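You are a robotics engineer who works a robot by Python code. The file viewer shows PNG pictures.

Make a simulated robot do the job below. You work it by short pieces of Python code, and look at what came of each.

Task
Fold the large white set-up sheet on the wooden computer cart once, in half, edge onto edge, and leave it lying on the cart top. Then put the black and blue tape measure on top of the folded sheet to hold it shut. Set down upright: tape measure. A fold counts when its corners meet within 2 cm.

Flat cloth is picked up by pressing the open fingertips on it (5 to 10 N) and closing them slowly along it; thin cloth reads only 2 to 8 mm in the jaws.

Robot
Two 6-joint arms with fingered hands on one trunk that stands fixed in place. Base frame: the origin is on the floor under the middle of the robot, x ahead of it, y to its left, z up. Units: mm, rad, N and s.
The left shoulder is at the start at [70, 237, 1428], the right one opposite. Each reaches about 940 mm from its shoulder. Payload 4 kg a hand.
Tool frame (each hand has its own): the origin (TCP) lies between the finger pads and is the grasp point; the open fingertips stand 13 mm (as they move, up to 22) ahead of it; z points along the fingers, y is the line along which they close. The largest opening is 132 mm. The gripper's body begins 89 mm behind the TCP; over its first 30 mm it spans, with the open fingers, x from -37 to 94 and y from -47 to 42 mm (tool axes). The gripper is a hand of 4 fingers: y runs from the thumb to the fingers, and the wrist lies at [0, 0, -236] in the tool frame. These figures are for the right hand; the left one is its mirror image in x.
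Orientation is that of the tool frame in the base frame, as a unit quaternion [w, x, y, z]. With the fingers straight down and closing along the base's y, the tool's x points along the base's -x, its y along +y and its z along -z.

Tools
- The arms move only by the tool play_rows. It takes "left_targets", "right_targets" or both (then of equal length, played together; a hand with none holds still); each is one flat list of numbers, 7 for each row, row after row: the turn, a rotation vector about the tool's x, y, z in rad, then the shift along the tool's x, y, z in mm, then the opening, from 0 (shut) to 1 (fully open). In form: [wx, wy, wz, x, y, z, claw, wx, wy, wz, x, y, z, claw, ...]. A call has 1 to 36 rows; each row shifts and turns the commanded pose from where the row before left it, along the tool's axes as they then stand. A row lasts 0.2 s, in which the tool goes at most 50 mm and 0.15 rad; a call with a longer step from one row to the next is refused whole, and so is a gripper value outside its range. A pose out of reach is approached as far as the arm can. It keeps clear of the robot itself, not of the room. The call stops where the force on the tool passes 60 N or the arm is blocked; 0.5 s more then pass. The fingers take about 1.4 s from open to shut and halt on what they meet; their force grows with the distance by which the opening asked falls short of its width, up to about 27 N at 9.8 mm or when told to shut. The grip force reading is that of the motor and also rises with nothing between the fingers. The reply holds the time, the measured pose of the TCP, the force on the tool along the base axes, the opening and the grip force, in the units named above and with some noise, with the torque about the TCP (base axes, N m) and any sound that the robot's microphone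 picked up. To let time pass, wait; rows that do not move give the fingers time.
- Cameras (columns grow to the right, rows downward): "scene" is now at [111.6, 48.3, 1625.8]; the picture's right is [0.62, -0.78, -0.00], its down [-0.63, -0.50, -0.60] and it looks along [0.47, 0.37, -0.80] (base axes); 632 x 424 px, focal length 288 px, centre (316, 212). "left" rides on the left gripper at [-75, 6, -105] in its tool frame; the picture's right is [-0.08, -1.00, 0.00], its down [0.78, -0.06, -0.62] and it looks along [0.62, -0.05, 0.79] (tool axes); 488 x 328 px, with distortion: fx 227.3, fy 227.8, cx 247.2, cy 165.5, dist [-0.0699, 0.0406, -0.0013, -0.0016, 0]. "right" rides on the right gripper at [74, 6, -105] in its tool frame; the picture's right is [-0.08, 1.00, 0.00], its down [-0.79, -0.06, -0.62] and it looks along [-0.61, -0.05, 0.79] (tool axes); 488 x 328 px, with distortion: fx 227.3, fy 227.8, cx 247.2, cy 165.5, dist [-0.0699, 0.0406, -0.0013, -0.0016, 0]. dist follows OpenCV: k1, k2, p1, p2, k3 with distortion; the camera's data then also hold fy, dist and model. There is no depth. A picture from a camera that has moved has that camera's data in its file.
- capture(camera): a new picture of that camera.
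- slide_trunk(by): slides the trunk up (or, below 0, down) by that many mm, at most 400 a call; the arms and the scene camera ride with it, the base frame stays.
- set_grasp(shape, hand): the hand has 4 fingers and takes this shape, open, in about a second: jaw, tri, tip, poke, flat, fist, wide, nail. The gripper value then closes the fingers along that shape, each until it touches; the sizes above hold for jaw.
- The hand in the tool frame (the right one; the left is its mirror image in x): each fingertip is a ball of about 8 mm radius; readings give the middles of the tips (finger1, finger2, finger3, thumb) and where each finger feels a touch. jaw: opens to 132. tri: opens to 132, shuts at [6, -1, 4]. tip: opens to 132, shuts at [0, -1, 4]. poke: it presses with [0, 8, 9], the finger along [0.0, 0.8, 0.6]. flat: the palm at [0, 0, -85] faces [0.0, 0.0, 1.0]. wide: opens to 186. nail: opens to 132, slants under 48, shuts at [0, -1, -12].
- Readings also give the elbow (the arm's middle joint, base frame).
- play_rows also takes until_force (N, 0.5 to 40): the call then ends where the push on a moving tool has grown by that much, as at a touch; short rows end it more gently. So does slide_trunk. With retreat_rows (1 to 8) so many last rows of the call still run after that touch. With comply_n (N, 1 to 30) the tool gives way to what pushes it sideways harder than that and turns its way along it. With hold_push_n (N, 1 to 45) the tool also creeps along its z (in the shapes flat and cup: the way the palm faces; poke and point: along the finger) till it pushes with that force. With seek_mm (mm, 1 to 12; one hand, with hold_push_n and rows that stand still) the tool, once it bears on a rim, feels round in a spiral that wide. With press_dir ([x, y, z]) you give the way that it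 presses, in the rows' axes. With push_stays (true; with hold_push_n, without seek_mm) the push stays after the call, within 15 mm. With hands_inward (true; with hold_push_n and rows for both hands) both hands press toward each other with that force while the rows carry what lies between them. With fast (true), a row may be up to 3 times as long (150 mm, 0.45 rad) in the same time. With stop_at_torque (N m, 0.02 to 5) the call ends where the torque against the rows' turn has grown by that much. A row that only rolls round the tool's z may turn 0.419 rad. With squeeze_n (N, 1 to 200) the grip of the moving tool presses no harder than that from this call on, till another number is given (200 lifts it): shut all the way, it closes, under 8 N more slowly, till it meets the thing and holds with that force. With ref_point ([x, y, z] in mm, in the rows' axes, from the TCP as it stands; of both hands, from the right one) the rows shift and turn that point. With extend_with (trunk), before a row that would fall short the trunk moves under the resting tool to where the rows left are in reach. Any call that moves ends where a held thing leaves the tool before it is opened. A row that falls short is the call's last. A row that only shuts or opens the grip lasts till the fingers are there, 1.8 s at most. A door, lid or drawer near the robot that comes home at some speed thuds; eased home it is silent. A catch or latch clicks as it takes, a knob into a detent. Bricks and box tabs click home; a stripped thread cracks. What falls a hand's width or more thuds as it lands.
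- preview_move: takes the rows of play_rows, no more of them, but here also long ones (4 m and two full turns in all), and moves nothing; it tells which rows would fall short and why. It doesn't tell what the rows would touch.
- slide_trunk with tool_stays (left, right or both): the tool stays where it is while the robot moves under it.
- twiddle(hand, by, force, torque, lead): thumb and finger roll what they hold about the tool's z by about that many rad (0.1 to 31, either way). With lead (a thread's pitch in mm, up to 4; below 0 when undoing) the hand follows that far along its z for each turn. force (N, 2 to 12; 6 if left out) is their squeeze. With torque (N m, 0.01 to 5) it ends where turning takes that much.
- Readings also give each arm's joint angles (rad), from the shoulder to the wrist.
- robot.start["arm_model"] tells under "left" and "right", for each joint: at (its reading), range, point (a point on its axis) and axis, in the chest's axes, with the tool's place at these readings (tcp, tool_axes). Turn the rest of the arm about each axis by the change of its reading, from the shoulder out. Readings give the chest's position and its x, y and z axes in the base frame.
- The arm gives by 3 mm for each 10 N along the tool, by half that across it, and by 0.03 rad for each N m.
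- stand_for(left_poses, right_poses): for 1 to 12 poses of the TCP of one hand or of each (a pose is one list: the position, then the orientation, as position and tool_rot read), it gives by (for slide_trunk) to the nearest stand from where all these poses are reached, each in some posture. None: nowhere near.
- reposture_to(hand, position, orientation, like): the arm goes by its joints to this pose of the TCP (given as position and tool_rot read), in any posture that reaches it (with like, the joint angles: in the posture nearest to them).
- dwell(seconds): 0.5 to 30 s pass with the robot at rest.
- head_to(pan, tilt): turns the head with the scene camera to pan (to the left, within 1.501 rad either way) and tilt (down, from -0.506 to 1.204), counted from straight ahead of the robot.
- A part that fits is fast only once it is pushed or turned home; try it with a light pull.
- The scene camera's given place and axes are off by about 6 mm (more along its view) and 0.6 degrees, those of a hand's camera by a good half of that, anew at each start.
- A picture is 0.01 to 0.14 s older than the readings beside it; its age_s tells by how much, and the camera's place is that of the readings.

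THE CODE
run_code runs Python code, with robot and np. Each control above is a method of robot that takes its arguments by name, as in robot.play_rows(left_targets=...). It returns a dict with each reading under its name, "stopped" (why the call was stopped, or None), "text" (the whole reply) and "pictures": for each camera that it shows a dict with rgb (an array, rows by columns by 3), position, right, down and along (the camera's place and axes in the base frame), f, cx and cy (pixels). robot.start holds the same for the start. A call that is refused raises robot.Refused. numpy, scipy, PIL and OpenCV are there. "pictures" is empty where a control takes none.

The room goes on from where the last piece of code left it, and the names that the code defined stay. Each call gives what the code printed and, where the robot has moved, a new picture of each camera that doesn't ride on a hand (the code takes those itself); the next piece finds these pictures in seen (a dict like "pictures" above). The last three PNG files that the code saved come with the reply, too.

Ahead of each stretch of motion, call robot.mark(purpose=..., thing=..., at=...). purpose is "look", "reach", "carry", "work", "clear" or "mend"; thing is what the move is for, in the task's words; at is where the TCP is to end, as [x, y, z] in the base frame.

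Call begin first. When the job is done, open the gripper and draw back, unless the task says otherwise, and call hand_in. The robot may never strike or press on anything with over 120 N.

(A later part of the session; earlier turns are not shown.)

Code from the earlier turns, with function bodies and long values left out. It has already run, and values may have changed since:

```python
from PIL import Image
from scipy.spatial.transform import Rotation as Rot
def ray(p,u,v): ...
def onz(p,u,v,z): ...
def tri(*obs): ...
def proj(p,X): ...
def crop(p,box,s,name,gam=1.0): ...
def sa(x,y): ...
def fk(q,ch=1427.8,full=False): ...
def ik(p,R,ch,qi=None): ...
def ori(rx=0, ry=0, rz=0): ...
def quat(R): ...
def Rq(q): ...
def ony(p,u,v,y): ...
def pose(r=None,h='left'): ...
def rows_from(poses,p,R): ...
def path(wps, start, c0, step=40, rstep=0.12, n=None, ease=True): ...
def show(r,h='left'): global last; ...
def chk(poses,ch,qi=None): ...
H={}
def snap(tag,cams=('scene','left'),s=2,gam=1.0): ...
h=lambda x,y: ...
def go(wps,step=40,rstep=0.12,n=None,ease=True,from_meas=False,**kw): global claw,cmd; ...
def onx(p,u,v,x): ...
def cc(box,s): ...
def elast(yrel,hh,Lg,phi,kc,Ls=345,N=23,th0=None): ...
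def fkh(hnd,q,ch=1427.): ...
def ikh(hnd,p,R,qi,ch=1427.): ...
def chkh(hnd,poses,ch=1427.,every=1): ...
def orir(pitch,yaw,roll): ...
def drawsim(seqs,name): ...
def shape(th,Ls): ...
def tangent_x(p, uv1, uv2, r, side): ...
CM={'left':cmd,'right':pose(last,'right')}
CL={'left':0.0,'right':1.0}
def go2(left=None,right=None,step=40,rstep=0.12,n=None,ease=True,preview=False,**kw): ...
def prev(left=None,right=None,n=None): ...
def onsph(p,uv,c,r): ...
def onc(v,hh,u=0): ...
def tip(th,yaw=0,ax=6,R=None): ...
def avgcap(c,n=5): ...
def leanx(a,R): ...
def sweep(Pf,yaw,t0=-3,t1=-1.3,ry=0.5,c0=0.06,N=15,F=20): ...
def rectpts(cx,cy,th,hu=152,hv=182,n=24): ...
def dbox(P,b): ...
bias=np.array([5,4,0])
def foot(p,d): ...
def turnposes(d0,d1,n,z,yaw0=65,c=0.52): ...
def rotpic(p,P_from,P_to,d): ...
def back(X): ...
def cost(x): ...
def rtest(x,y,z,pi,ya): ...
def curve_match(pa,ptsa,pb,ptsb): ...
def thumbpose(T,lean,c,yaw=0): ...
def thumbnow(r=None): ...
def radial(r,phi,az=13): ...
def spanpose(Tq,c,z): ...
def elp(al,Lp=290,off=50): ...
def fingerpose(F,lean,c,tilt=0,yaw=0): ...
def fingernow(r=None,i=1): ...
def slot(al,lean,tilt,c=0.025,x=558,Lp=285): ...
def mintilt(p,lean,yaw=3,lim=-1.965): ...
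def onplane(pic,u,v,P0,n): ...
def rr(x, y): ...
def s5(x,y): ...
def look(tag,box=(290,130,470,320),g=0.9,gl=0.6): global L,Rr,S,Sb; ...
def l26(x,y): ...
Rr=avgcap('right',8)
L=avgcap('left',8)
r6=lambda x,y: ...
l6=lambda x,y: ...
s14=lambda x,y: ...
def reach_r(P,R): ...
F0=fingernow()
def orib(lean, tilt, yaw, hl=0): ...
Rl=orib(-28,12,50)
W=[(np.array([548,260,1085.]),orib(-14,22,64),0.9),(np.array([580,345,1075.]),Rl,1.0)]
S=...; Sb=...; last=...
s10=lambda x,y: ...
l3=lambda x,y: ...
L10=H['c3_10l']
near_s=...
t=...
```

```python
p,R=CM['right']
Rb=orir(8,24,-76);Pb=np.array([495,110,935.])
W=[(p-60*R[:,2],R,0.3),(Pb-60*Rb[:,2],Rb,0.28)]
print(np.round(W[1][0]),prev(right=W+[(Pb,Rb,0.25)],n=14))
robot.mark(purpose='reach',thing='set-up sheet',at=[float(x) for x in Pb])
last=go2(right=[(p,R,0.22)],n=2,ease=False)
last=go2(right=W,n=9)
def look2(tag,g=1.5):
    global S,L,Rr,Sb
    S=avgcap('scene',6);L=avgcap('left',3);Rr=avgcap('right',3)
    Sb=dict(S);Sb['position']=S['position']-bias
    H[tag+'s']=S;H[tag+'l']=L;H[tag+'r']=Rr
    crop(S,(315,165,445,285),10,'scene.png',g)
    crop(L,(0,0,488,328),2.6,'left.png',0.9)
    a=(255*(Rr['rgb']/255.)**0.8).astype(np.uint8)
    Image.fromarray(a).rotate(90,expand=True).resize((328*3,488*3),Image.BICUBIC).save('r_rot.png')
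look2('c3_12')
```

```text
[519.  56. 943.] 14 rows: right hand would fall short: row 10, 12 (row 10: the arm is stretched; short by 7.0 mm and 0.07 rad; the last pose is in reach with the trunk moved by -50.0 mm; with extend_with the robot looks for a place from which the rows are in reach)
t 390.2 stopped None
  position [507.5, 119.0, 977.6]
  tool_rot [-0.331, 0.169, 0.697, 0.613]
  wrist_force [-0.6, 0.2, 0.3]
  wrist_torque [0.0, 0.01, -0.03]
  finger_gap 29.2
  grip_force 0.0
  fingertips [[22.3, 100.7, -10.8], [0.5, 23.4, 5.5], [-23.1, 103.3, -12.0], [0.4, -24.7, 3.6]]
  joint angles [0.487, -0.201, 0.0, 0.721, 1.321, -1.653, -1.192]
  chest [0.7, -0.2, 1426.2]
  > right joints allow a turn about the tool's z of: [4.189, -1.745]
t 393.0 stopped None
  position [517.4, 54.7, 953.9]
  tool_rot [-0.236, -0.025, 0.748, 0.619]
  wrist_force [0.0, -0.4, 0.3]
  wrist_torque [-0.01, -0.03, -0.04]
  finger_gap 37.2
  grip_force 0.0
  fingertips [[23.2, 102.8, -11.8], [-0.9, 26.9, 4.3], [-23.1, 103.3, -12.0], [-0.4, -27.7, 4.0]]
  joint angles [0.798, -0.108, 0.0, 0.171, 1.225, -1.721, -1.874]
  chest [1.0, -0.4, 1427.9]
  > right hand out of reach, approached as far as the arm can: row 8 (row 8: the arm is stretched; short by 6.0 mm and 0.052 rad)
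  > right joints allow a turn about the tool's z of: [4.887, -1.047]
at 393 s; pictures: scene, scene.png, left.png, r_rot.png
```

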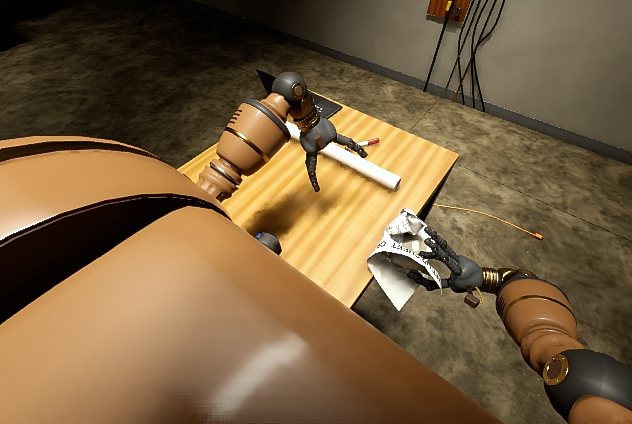

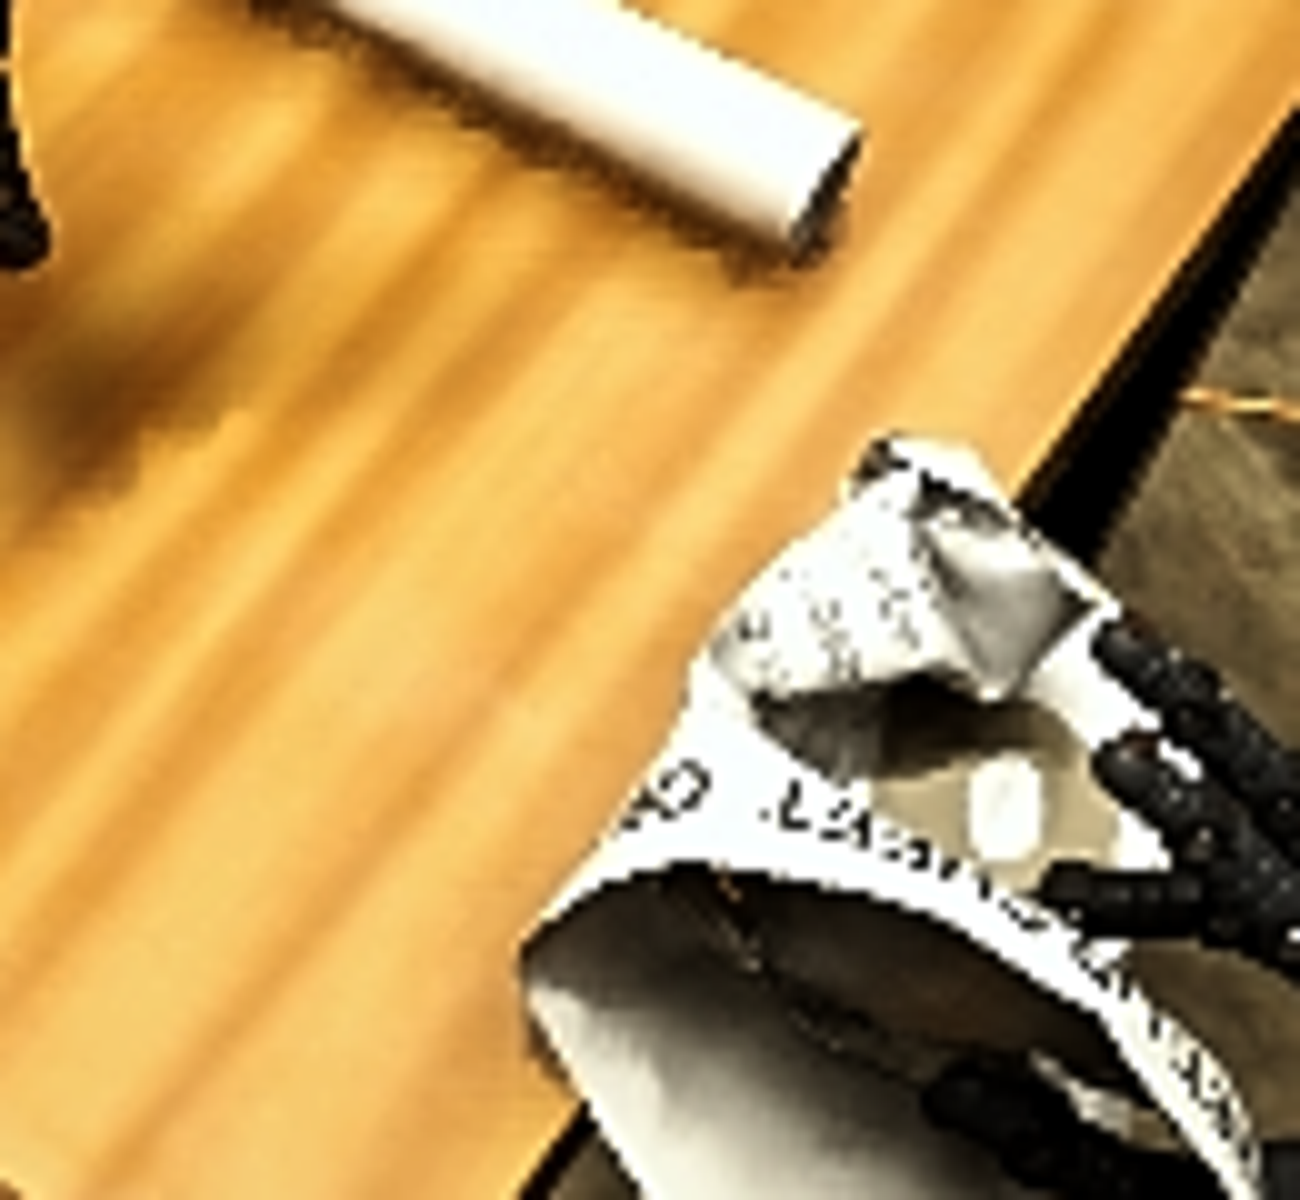

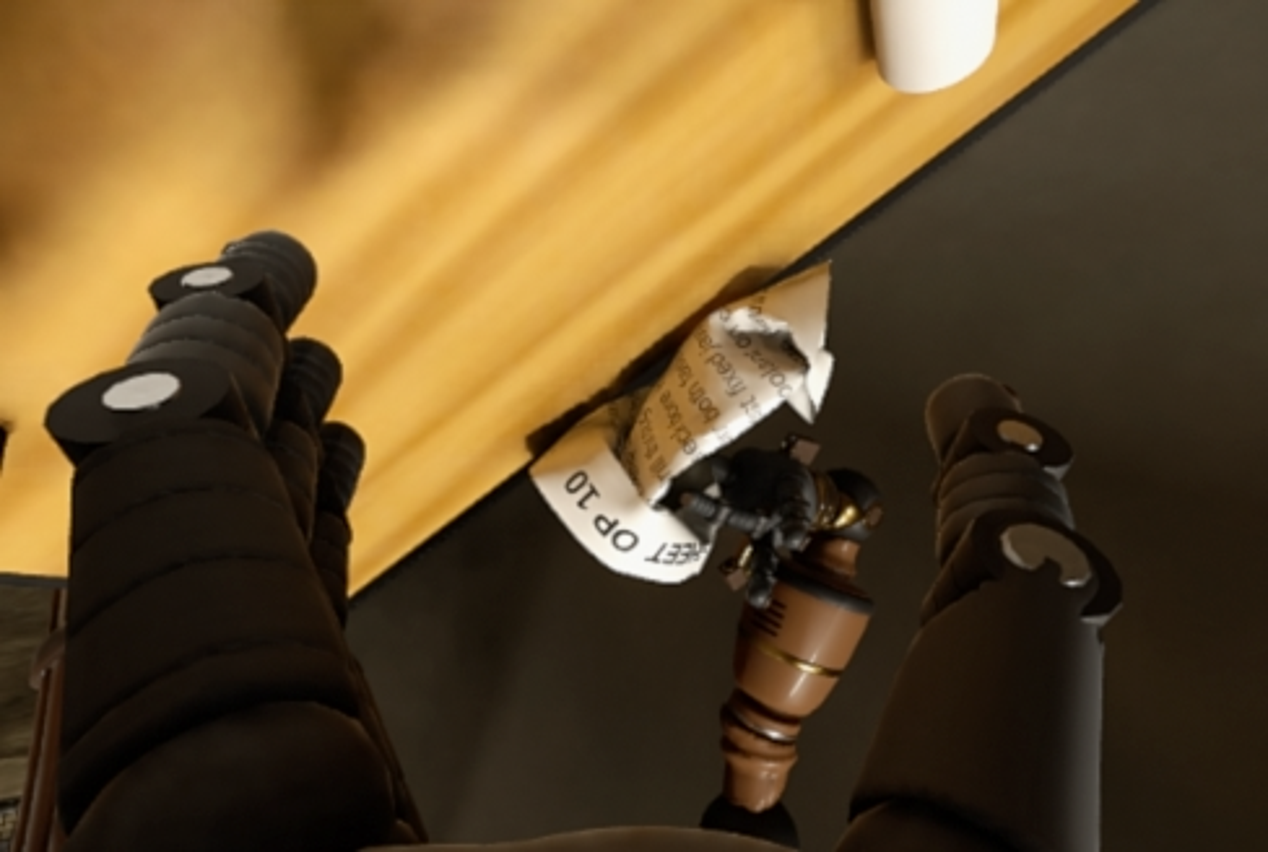

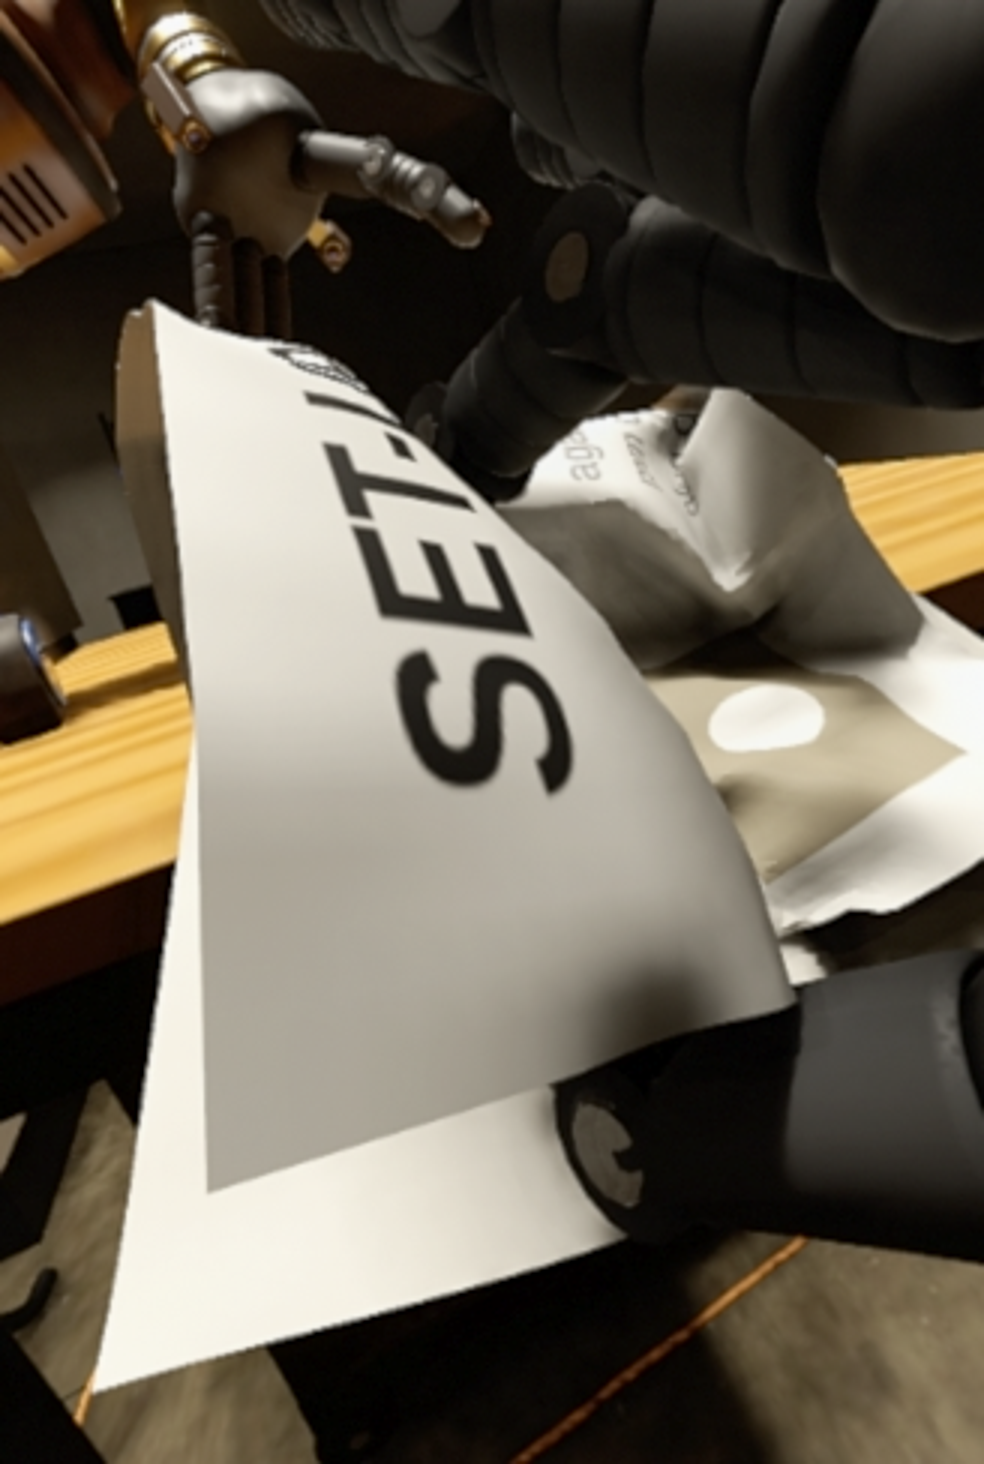

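```python
robot.mark(purpose='mend',thing='set-up sheet',at=[float(x) for x in last['right_position']])
last=robot.play_rows(right_targets=[0,0,0,0,0,0,0.0]*5);show(last,'right');CL['right']=0.0
def look3(tag,box=(330,180,470,330),s=8,g=1.2):
    global S,L,Rr,Sb
    S=avgcap('scene',6);L=avgcap('left',3);Rr=avgcap('right',3)
    Sb=dict(S);Sb['position']=S['position']-bias
    H[tag+'s']=S;H[tag+'l']=L;H[tag+'r']=Rr
    crop(S,box,s,'scene.png',g)
    crop(L,(0,0,488,328),2.6,'left.png',0.9)
    a=(255*(Rr['rgb']/255.)**0.8).astype(np.uint8)
    Image.fromarray(a).rotate(90,expand=True).resize((328*3,488*3),Image.BICUBIC).save('r_rot.png')
look3('c3_13')
```

```text
t 395.8 stopped None
  position [519.1, 54.9, 953.5]
  tool_rot [-0.235, -0.025, 0.749, 0.619]
  wrist_force [-0.5, 0.0, 0.2]
  wrist_torque [0.01, -0.01, -0.01]
  finger_gap 0.3
  grip_force 12.1
  fingertips [[22.9, 90.1, -2.6], [0.1, 6.5, 7.0], [-22.7, 89.7, -1.5], [0.0, -8.7, 4.6]]
  joint angles [0.794, -0.108, 0.0, 0.178, 1.227, -1.721, -1.873]
  chest [1.2, -0.2, 1427.9]
  > right joints allow a turn about the tool's z of: [4.887, -1.047]
at 396 s; pictures: scene, scene.png, left.png, r_rot.png
```

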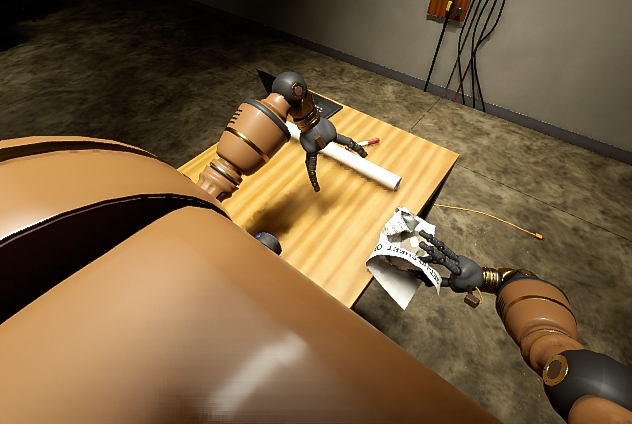

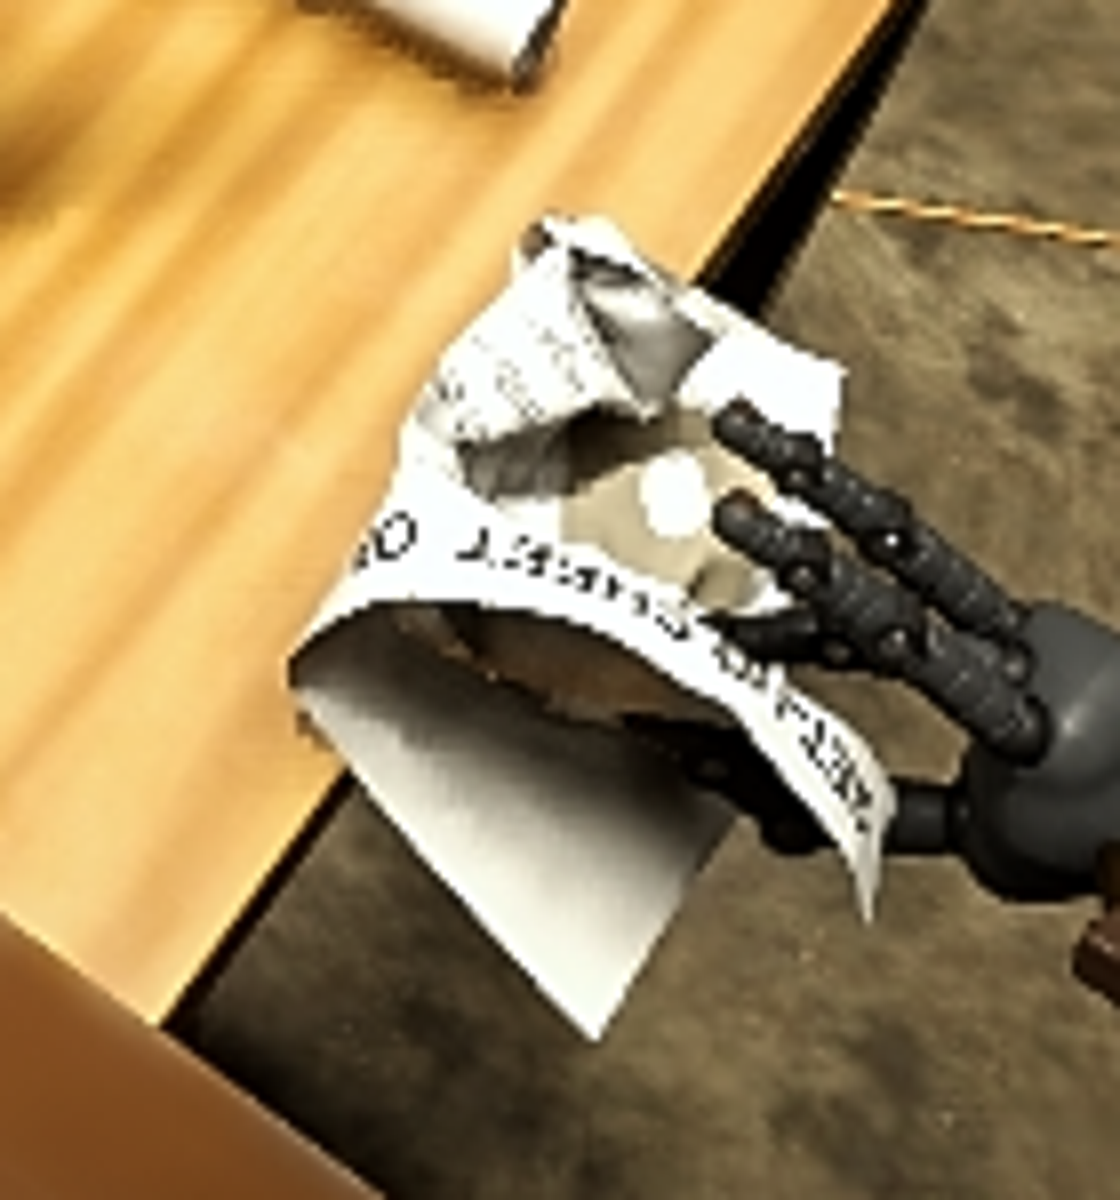

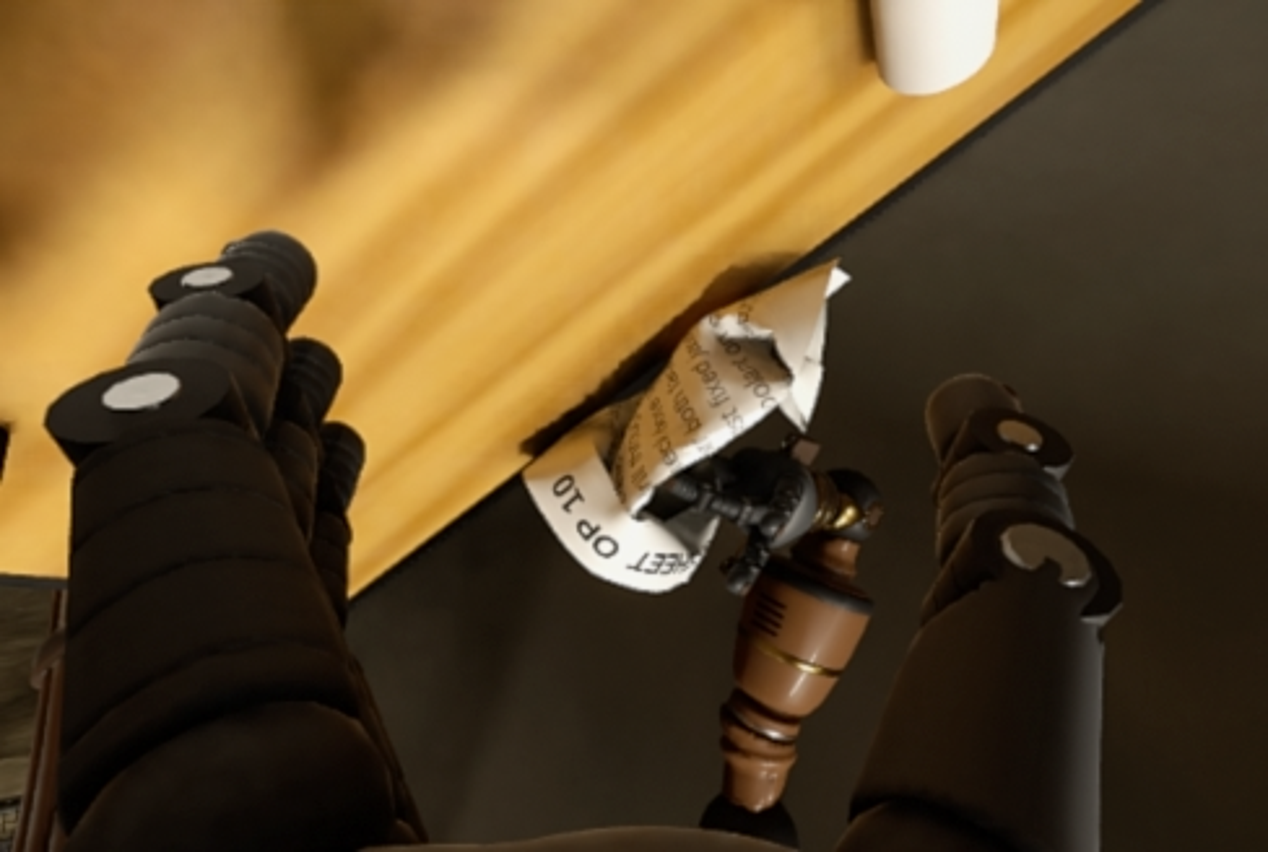

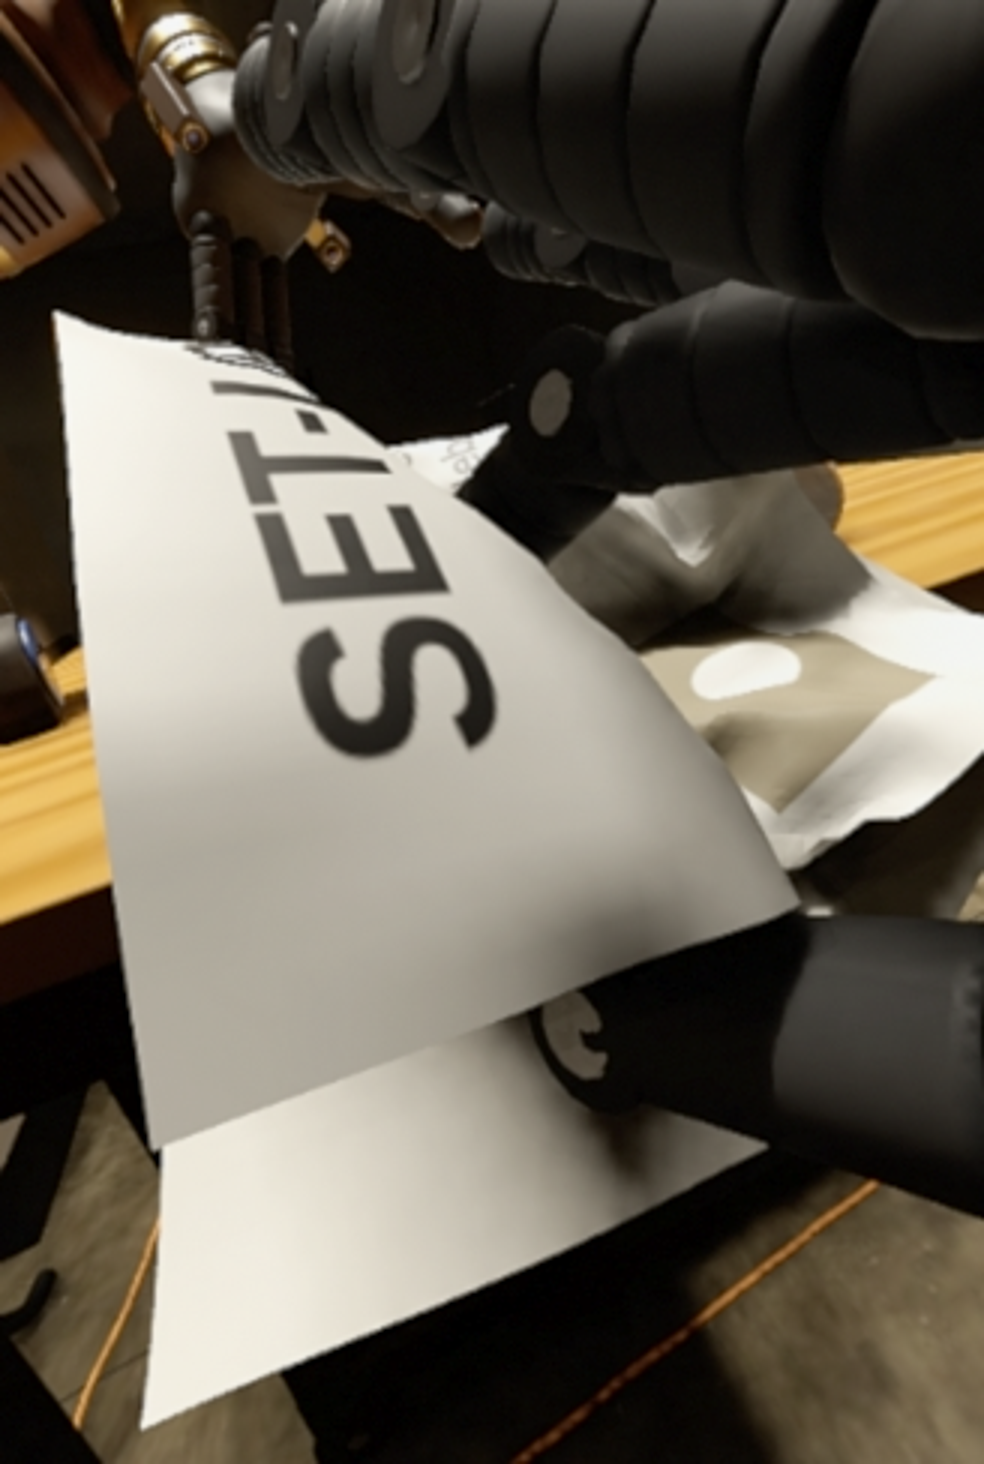

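```python
Rn=orir(8,20,-74)
W=[(np.array([517,80,972.]),Rn,0.0),(np.array([512,122,978.]),Rn,0.0)]
t=prev(right=W,n=8);print(t)
if 'every row' in t:
    robot.mark(purpose='mend',thing='set-up sheet',at=[512,122,978])
    last=go2(right=W,n=10)
    p,R=pose(last,'right');print(np.round(p-CM['right'][0],1),np.round(Rot.from_matrix(R.T@CM['right'][1]).as_rotvec(),3))
    look3('c3_14',box=(315,165,455,315))
```

```text
8 rows: every row is in reach
t 399.0 stopped None
  position [514.6, 124.3, 988.7]
  tool_rot [-0.225, 0.014, 0.751, 0.621]
  wrist_force [-0.2, -0.3, 0.4]
  wrist_torque [0.02, -0.01, -0.03]
  finger_gap 0.3
  grip_force 11.8
  fingertips [[23.6, 78.0, 3.3], [-0.1, 7.2, 5.8], [-23.1, 77.7, 4.2], [0.0, -8.7, 4.6]]
  joint angles [0.539, -0.218, 0.0, 0.738, 1.208, -1.688, -1.503]
  chest [-0.3, -0.3, 1427.2]
  > right joints allow a turn about the tool's z of: [4.363, -1.396]
[ 2.6  2.3 10.7] [ 0.02  0.01 -0.09]
at 400 s; pictures: scene, scene.png, left.png, r_rot.png
```

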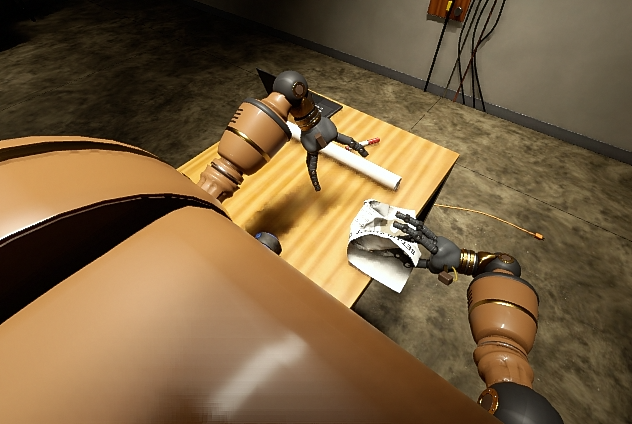

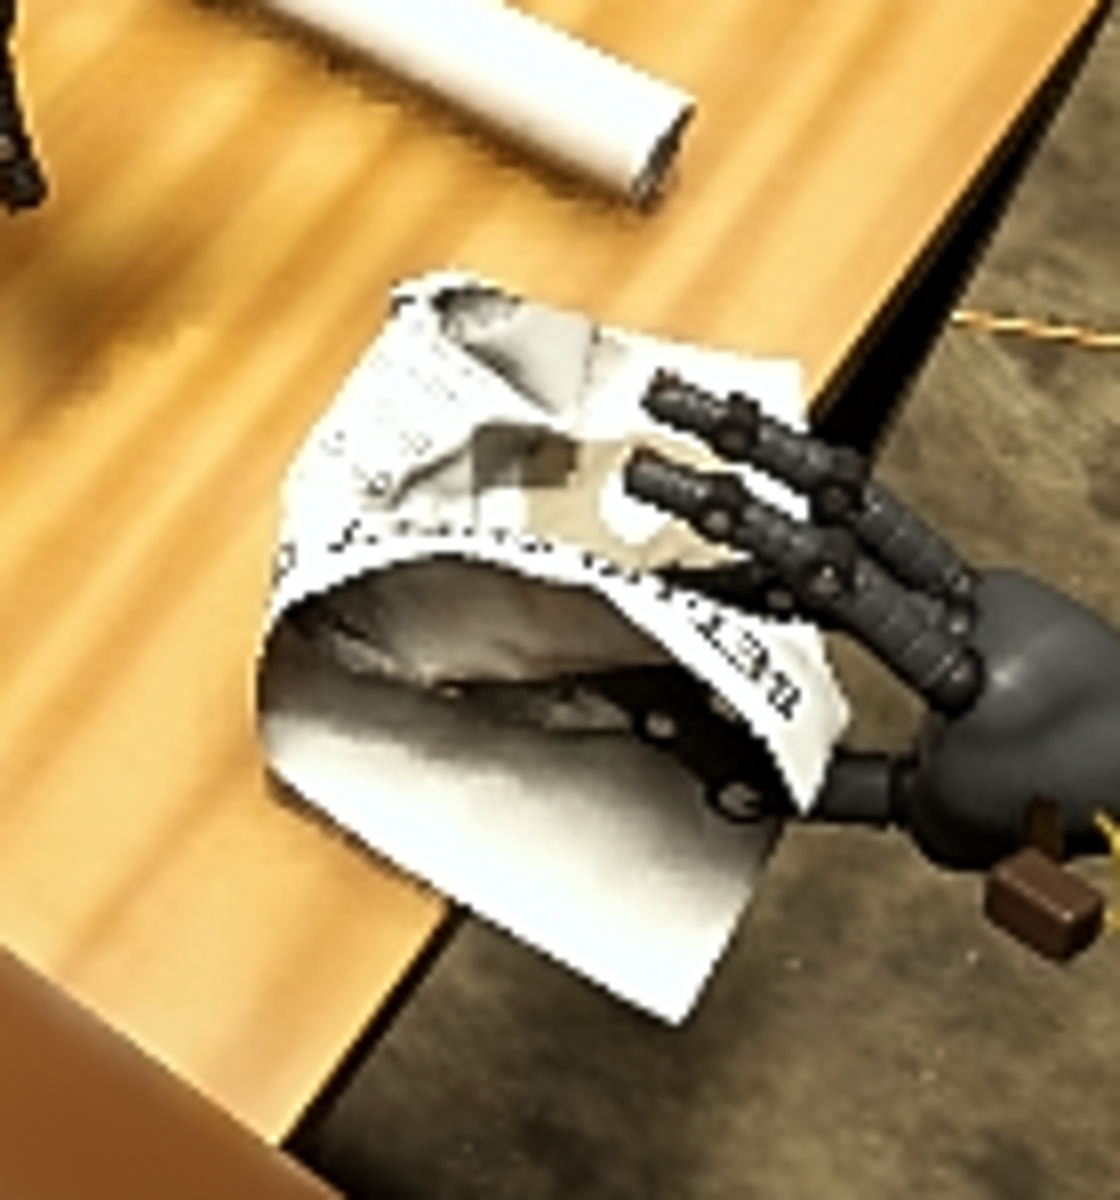

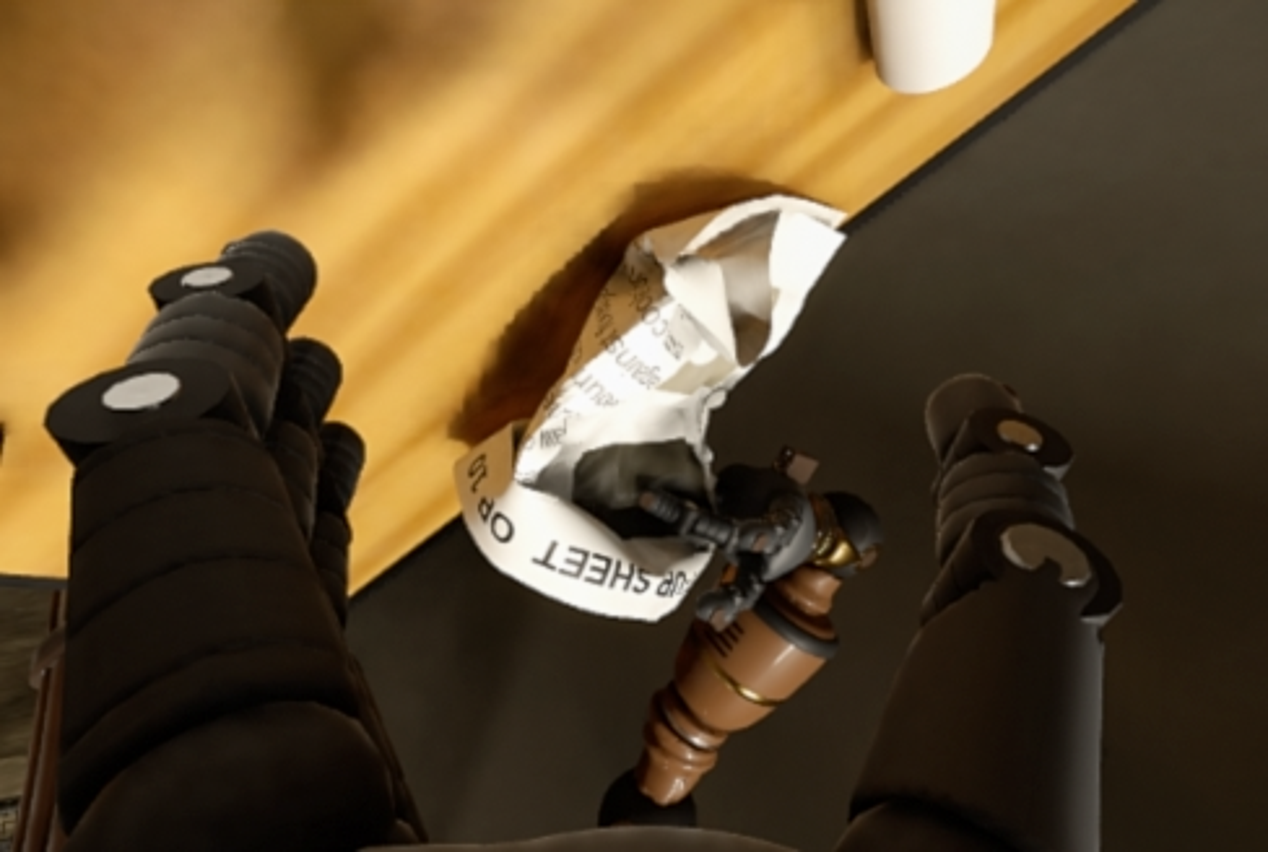

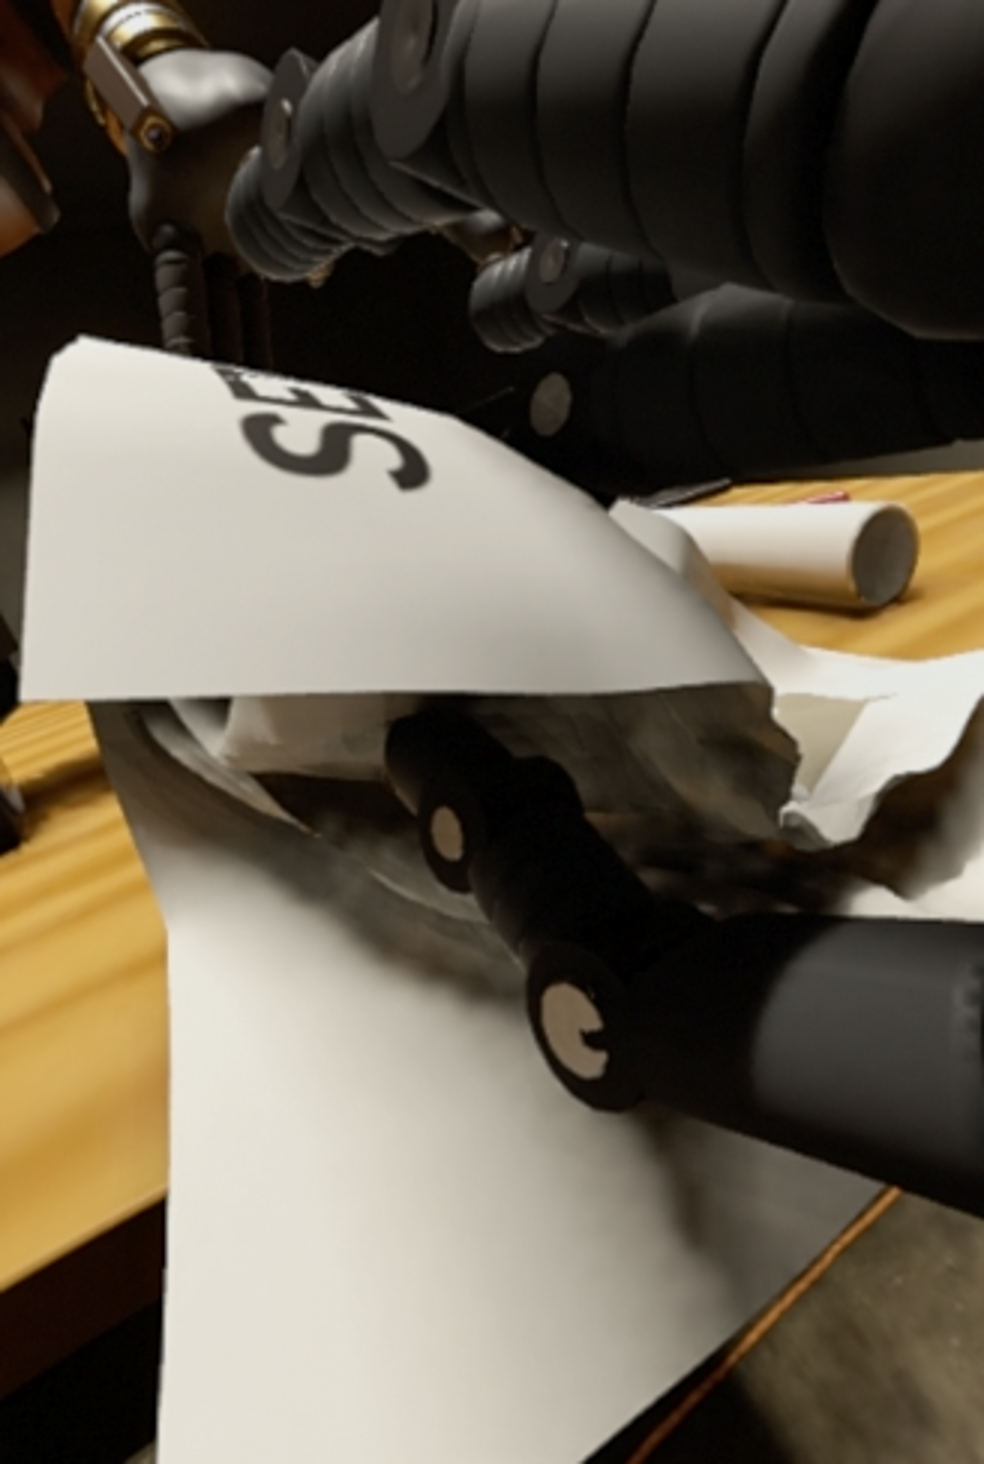

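```python
CM['right']=pose(last,'right')
s8=lambda x,y:(315+x/8-0.5,165+y/8-0.5)
print('Anear',tri((Sb,*s8(808,815)),(Rr,*rr(20,700))))
print('Bnear',[np.round(onz(Sb,*s8(680,1025),z)).tolist() for z in (900,916,930)])
print('B edge',[np.round(onz(Sb,*s8(780,825),z)).tolist() for z in (900,916,930)])
print('bottom near edge');curve_match(Rr,[rr(*p_) for p_ in [(158,1460),(167,1200),(168,930),(130,820),(90,705)]],Sb,[s8(*p_) for p_ in [(680,1025),(450,895),(290,795),(262,750),(258,670),(280,610)]])
print('top near edge');curve_match(L,[l26(*p_) for p_ in [(657,620),(600,610),(520,585),(475,545),(460,500),(455,465)]],Sb,[s8(*p_) for p_ in [(808,815),(770,740),(690,665),(600,585),(520,570),(440,555),(350,575),(280,610),(258,670),(262,750)]])
print('A edge');curve_match(Rr,[rr(*p_) for p_ in [(300,697),(600,692),(760,682),(797,770),(785,820)]],Sb,[s8(*p_) for p_ in [(808,815),(850,715),(820,625),(780,580),(760,550)]])
print('Afar',tri((Sb,*s8(800,362)),(L,*l26(845,236))),'Bfar on table',np.round(onz(L,*l26(848,216),918)))
for nm,a,b in (('T',(340,535),(545,553)),('O',(285,555),(500,522))): print(nm,tri((Sb,*s8(*a)),(L,*l26(*b))))
p,R=pose(last,'right');print('pinch',np.round(p+R@[0,-1,5]))
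```

```text
Anear (array([ 474.96,   50.16, 1029.22]), [np.float64(3.0025993791343697), np.float64(3.002599379134373)])
Bnear [[465.0, 51.0, 900.0], [457.0, 51.0, 916.0], [450.0, 51.0, 930.0]]
B edge [[550.0, 58.0, 900.0], [540.0, 58.0, 916.0], [531.0, 58.0, 930.0]]
bottom near edge
[443.  67. 942.] 0.3 3
[440. 101. 941.] 0.7 9
[437. 190. 938.] 0.2 31
[438. 205. 967.] 0.0 50
[ 442.  210. 1000.] 0.3 64
top near edge
[ 486.  137. 1059.] 0.3 49
[ 475.  175. 1050.] 0.1 74
[ 453.  204. 1026.] 0.1 98
[440. 210. 995.] 0.2 118
[434. 201. 959.] 0.2 134
[442. 206. 941.] 1.1 134
A edge
[ 486.   52. 1021.] 0.4 1
[ 510.   54. 1013.] 0.3 8
[ 528.   56. 1006.] 0.2 13
[531.  56. 995.] 0.2 11
[528.  55. 990.] 0.1 9
Afar (array([703.97, 141.47, 931.49]), [np.float64(4.610736923852007), np.float64(4.610736923851907)]) Bfar on table [710. 142. 918.]
T (array([ 477.63,  210.16, 1022.96]), [np.float64(1.5141620931007447), np.float64(1.514162093100704)])
O (array([ 470.92,  225.73, 1004.01]), [np.float64(2.8688865030304647), np.float64(2.8688865030307173)])
pinch [513. 129. 987.]
at 400 s; pictures: none, as the robot has not moved
```

```python
L=avgcap('left',12);S=avgcap('scene',16);Sb=dict(S);Sb['position']=S['position']-bias
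H['c3_14l']=L;H['c3_14s']=S
crop(L,(215,60,340,165),11,'left.png',1.6)
crop(S,(345,190,425,245),16,'scene.png',3.0)
crop(H['c3_13l'],(240,90,340,185),11,'left2.png',1.3)
print(np.round(L['position']))
```

```text
[ 602.  450. 1144.]
at 400 s; pictures: left.png, scene.png, left2.png
```

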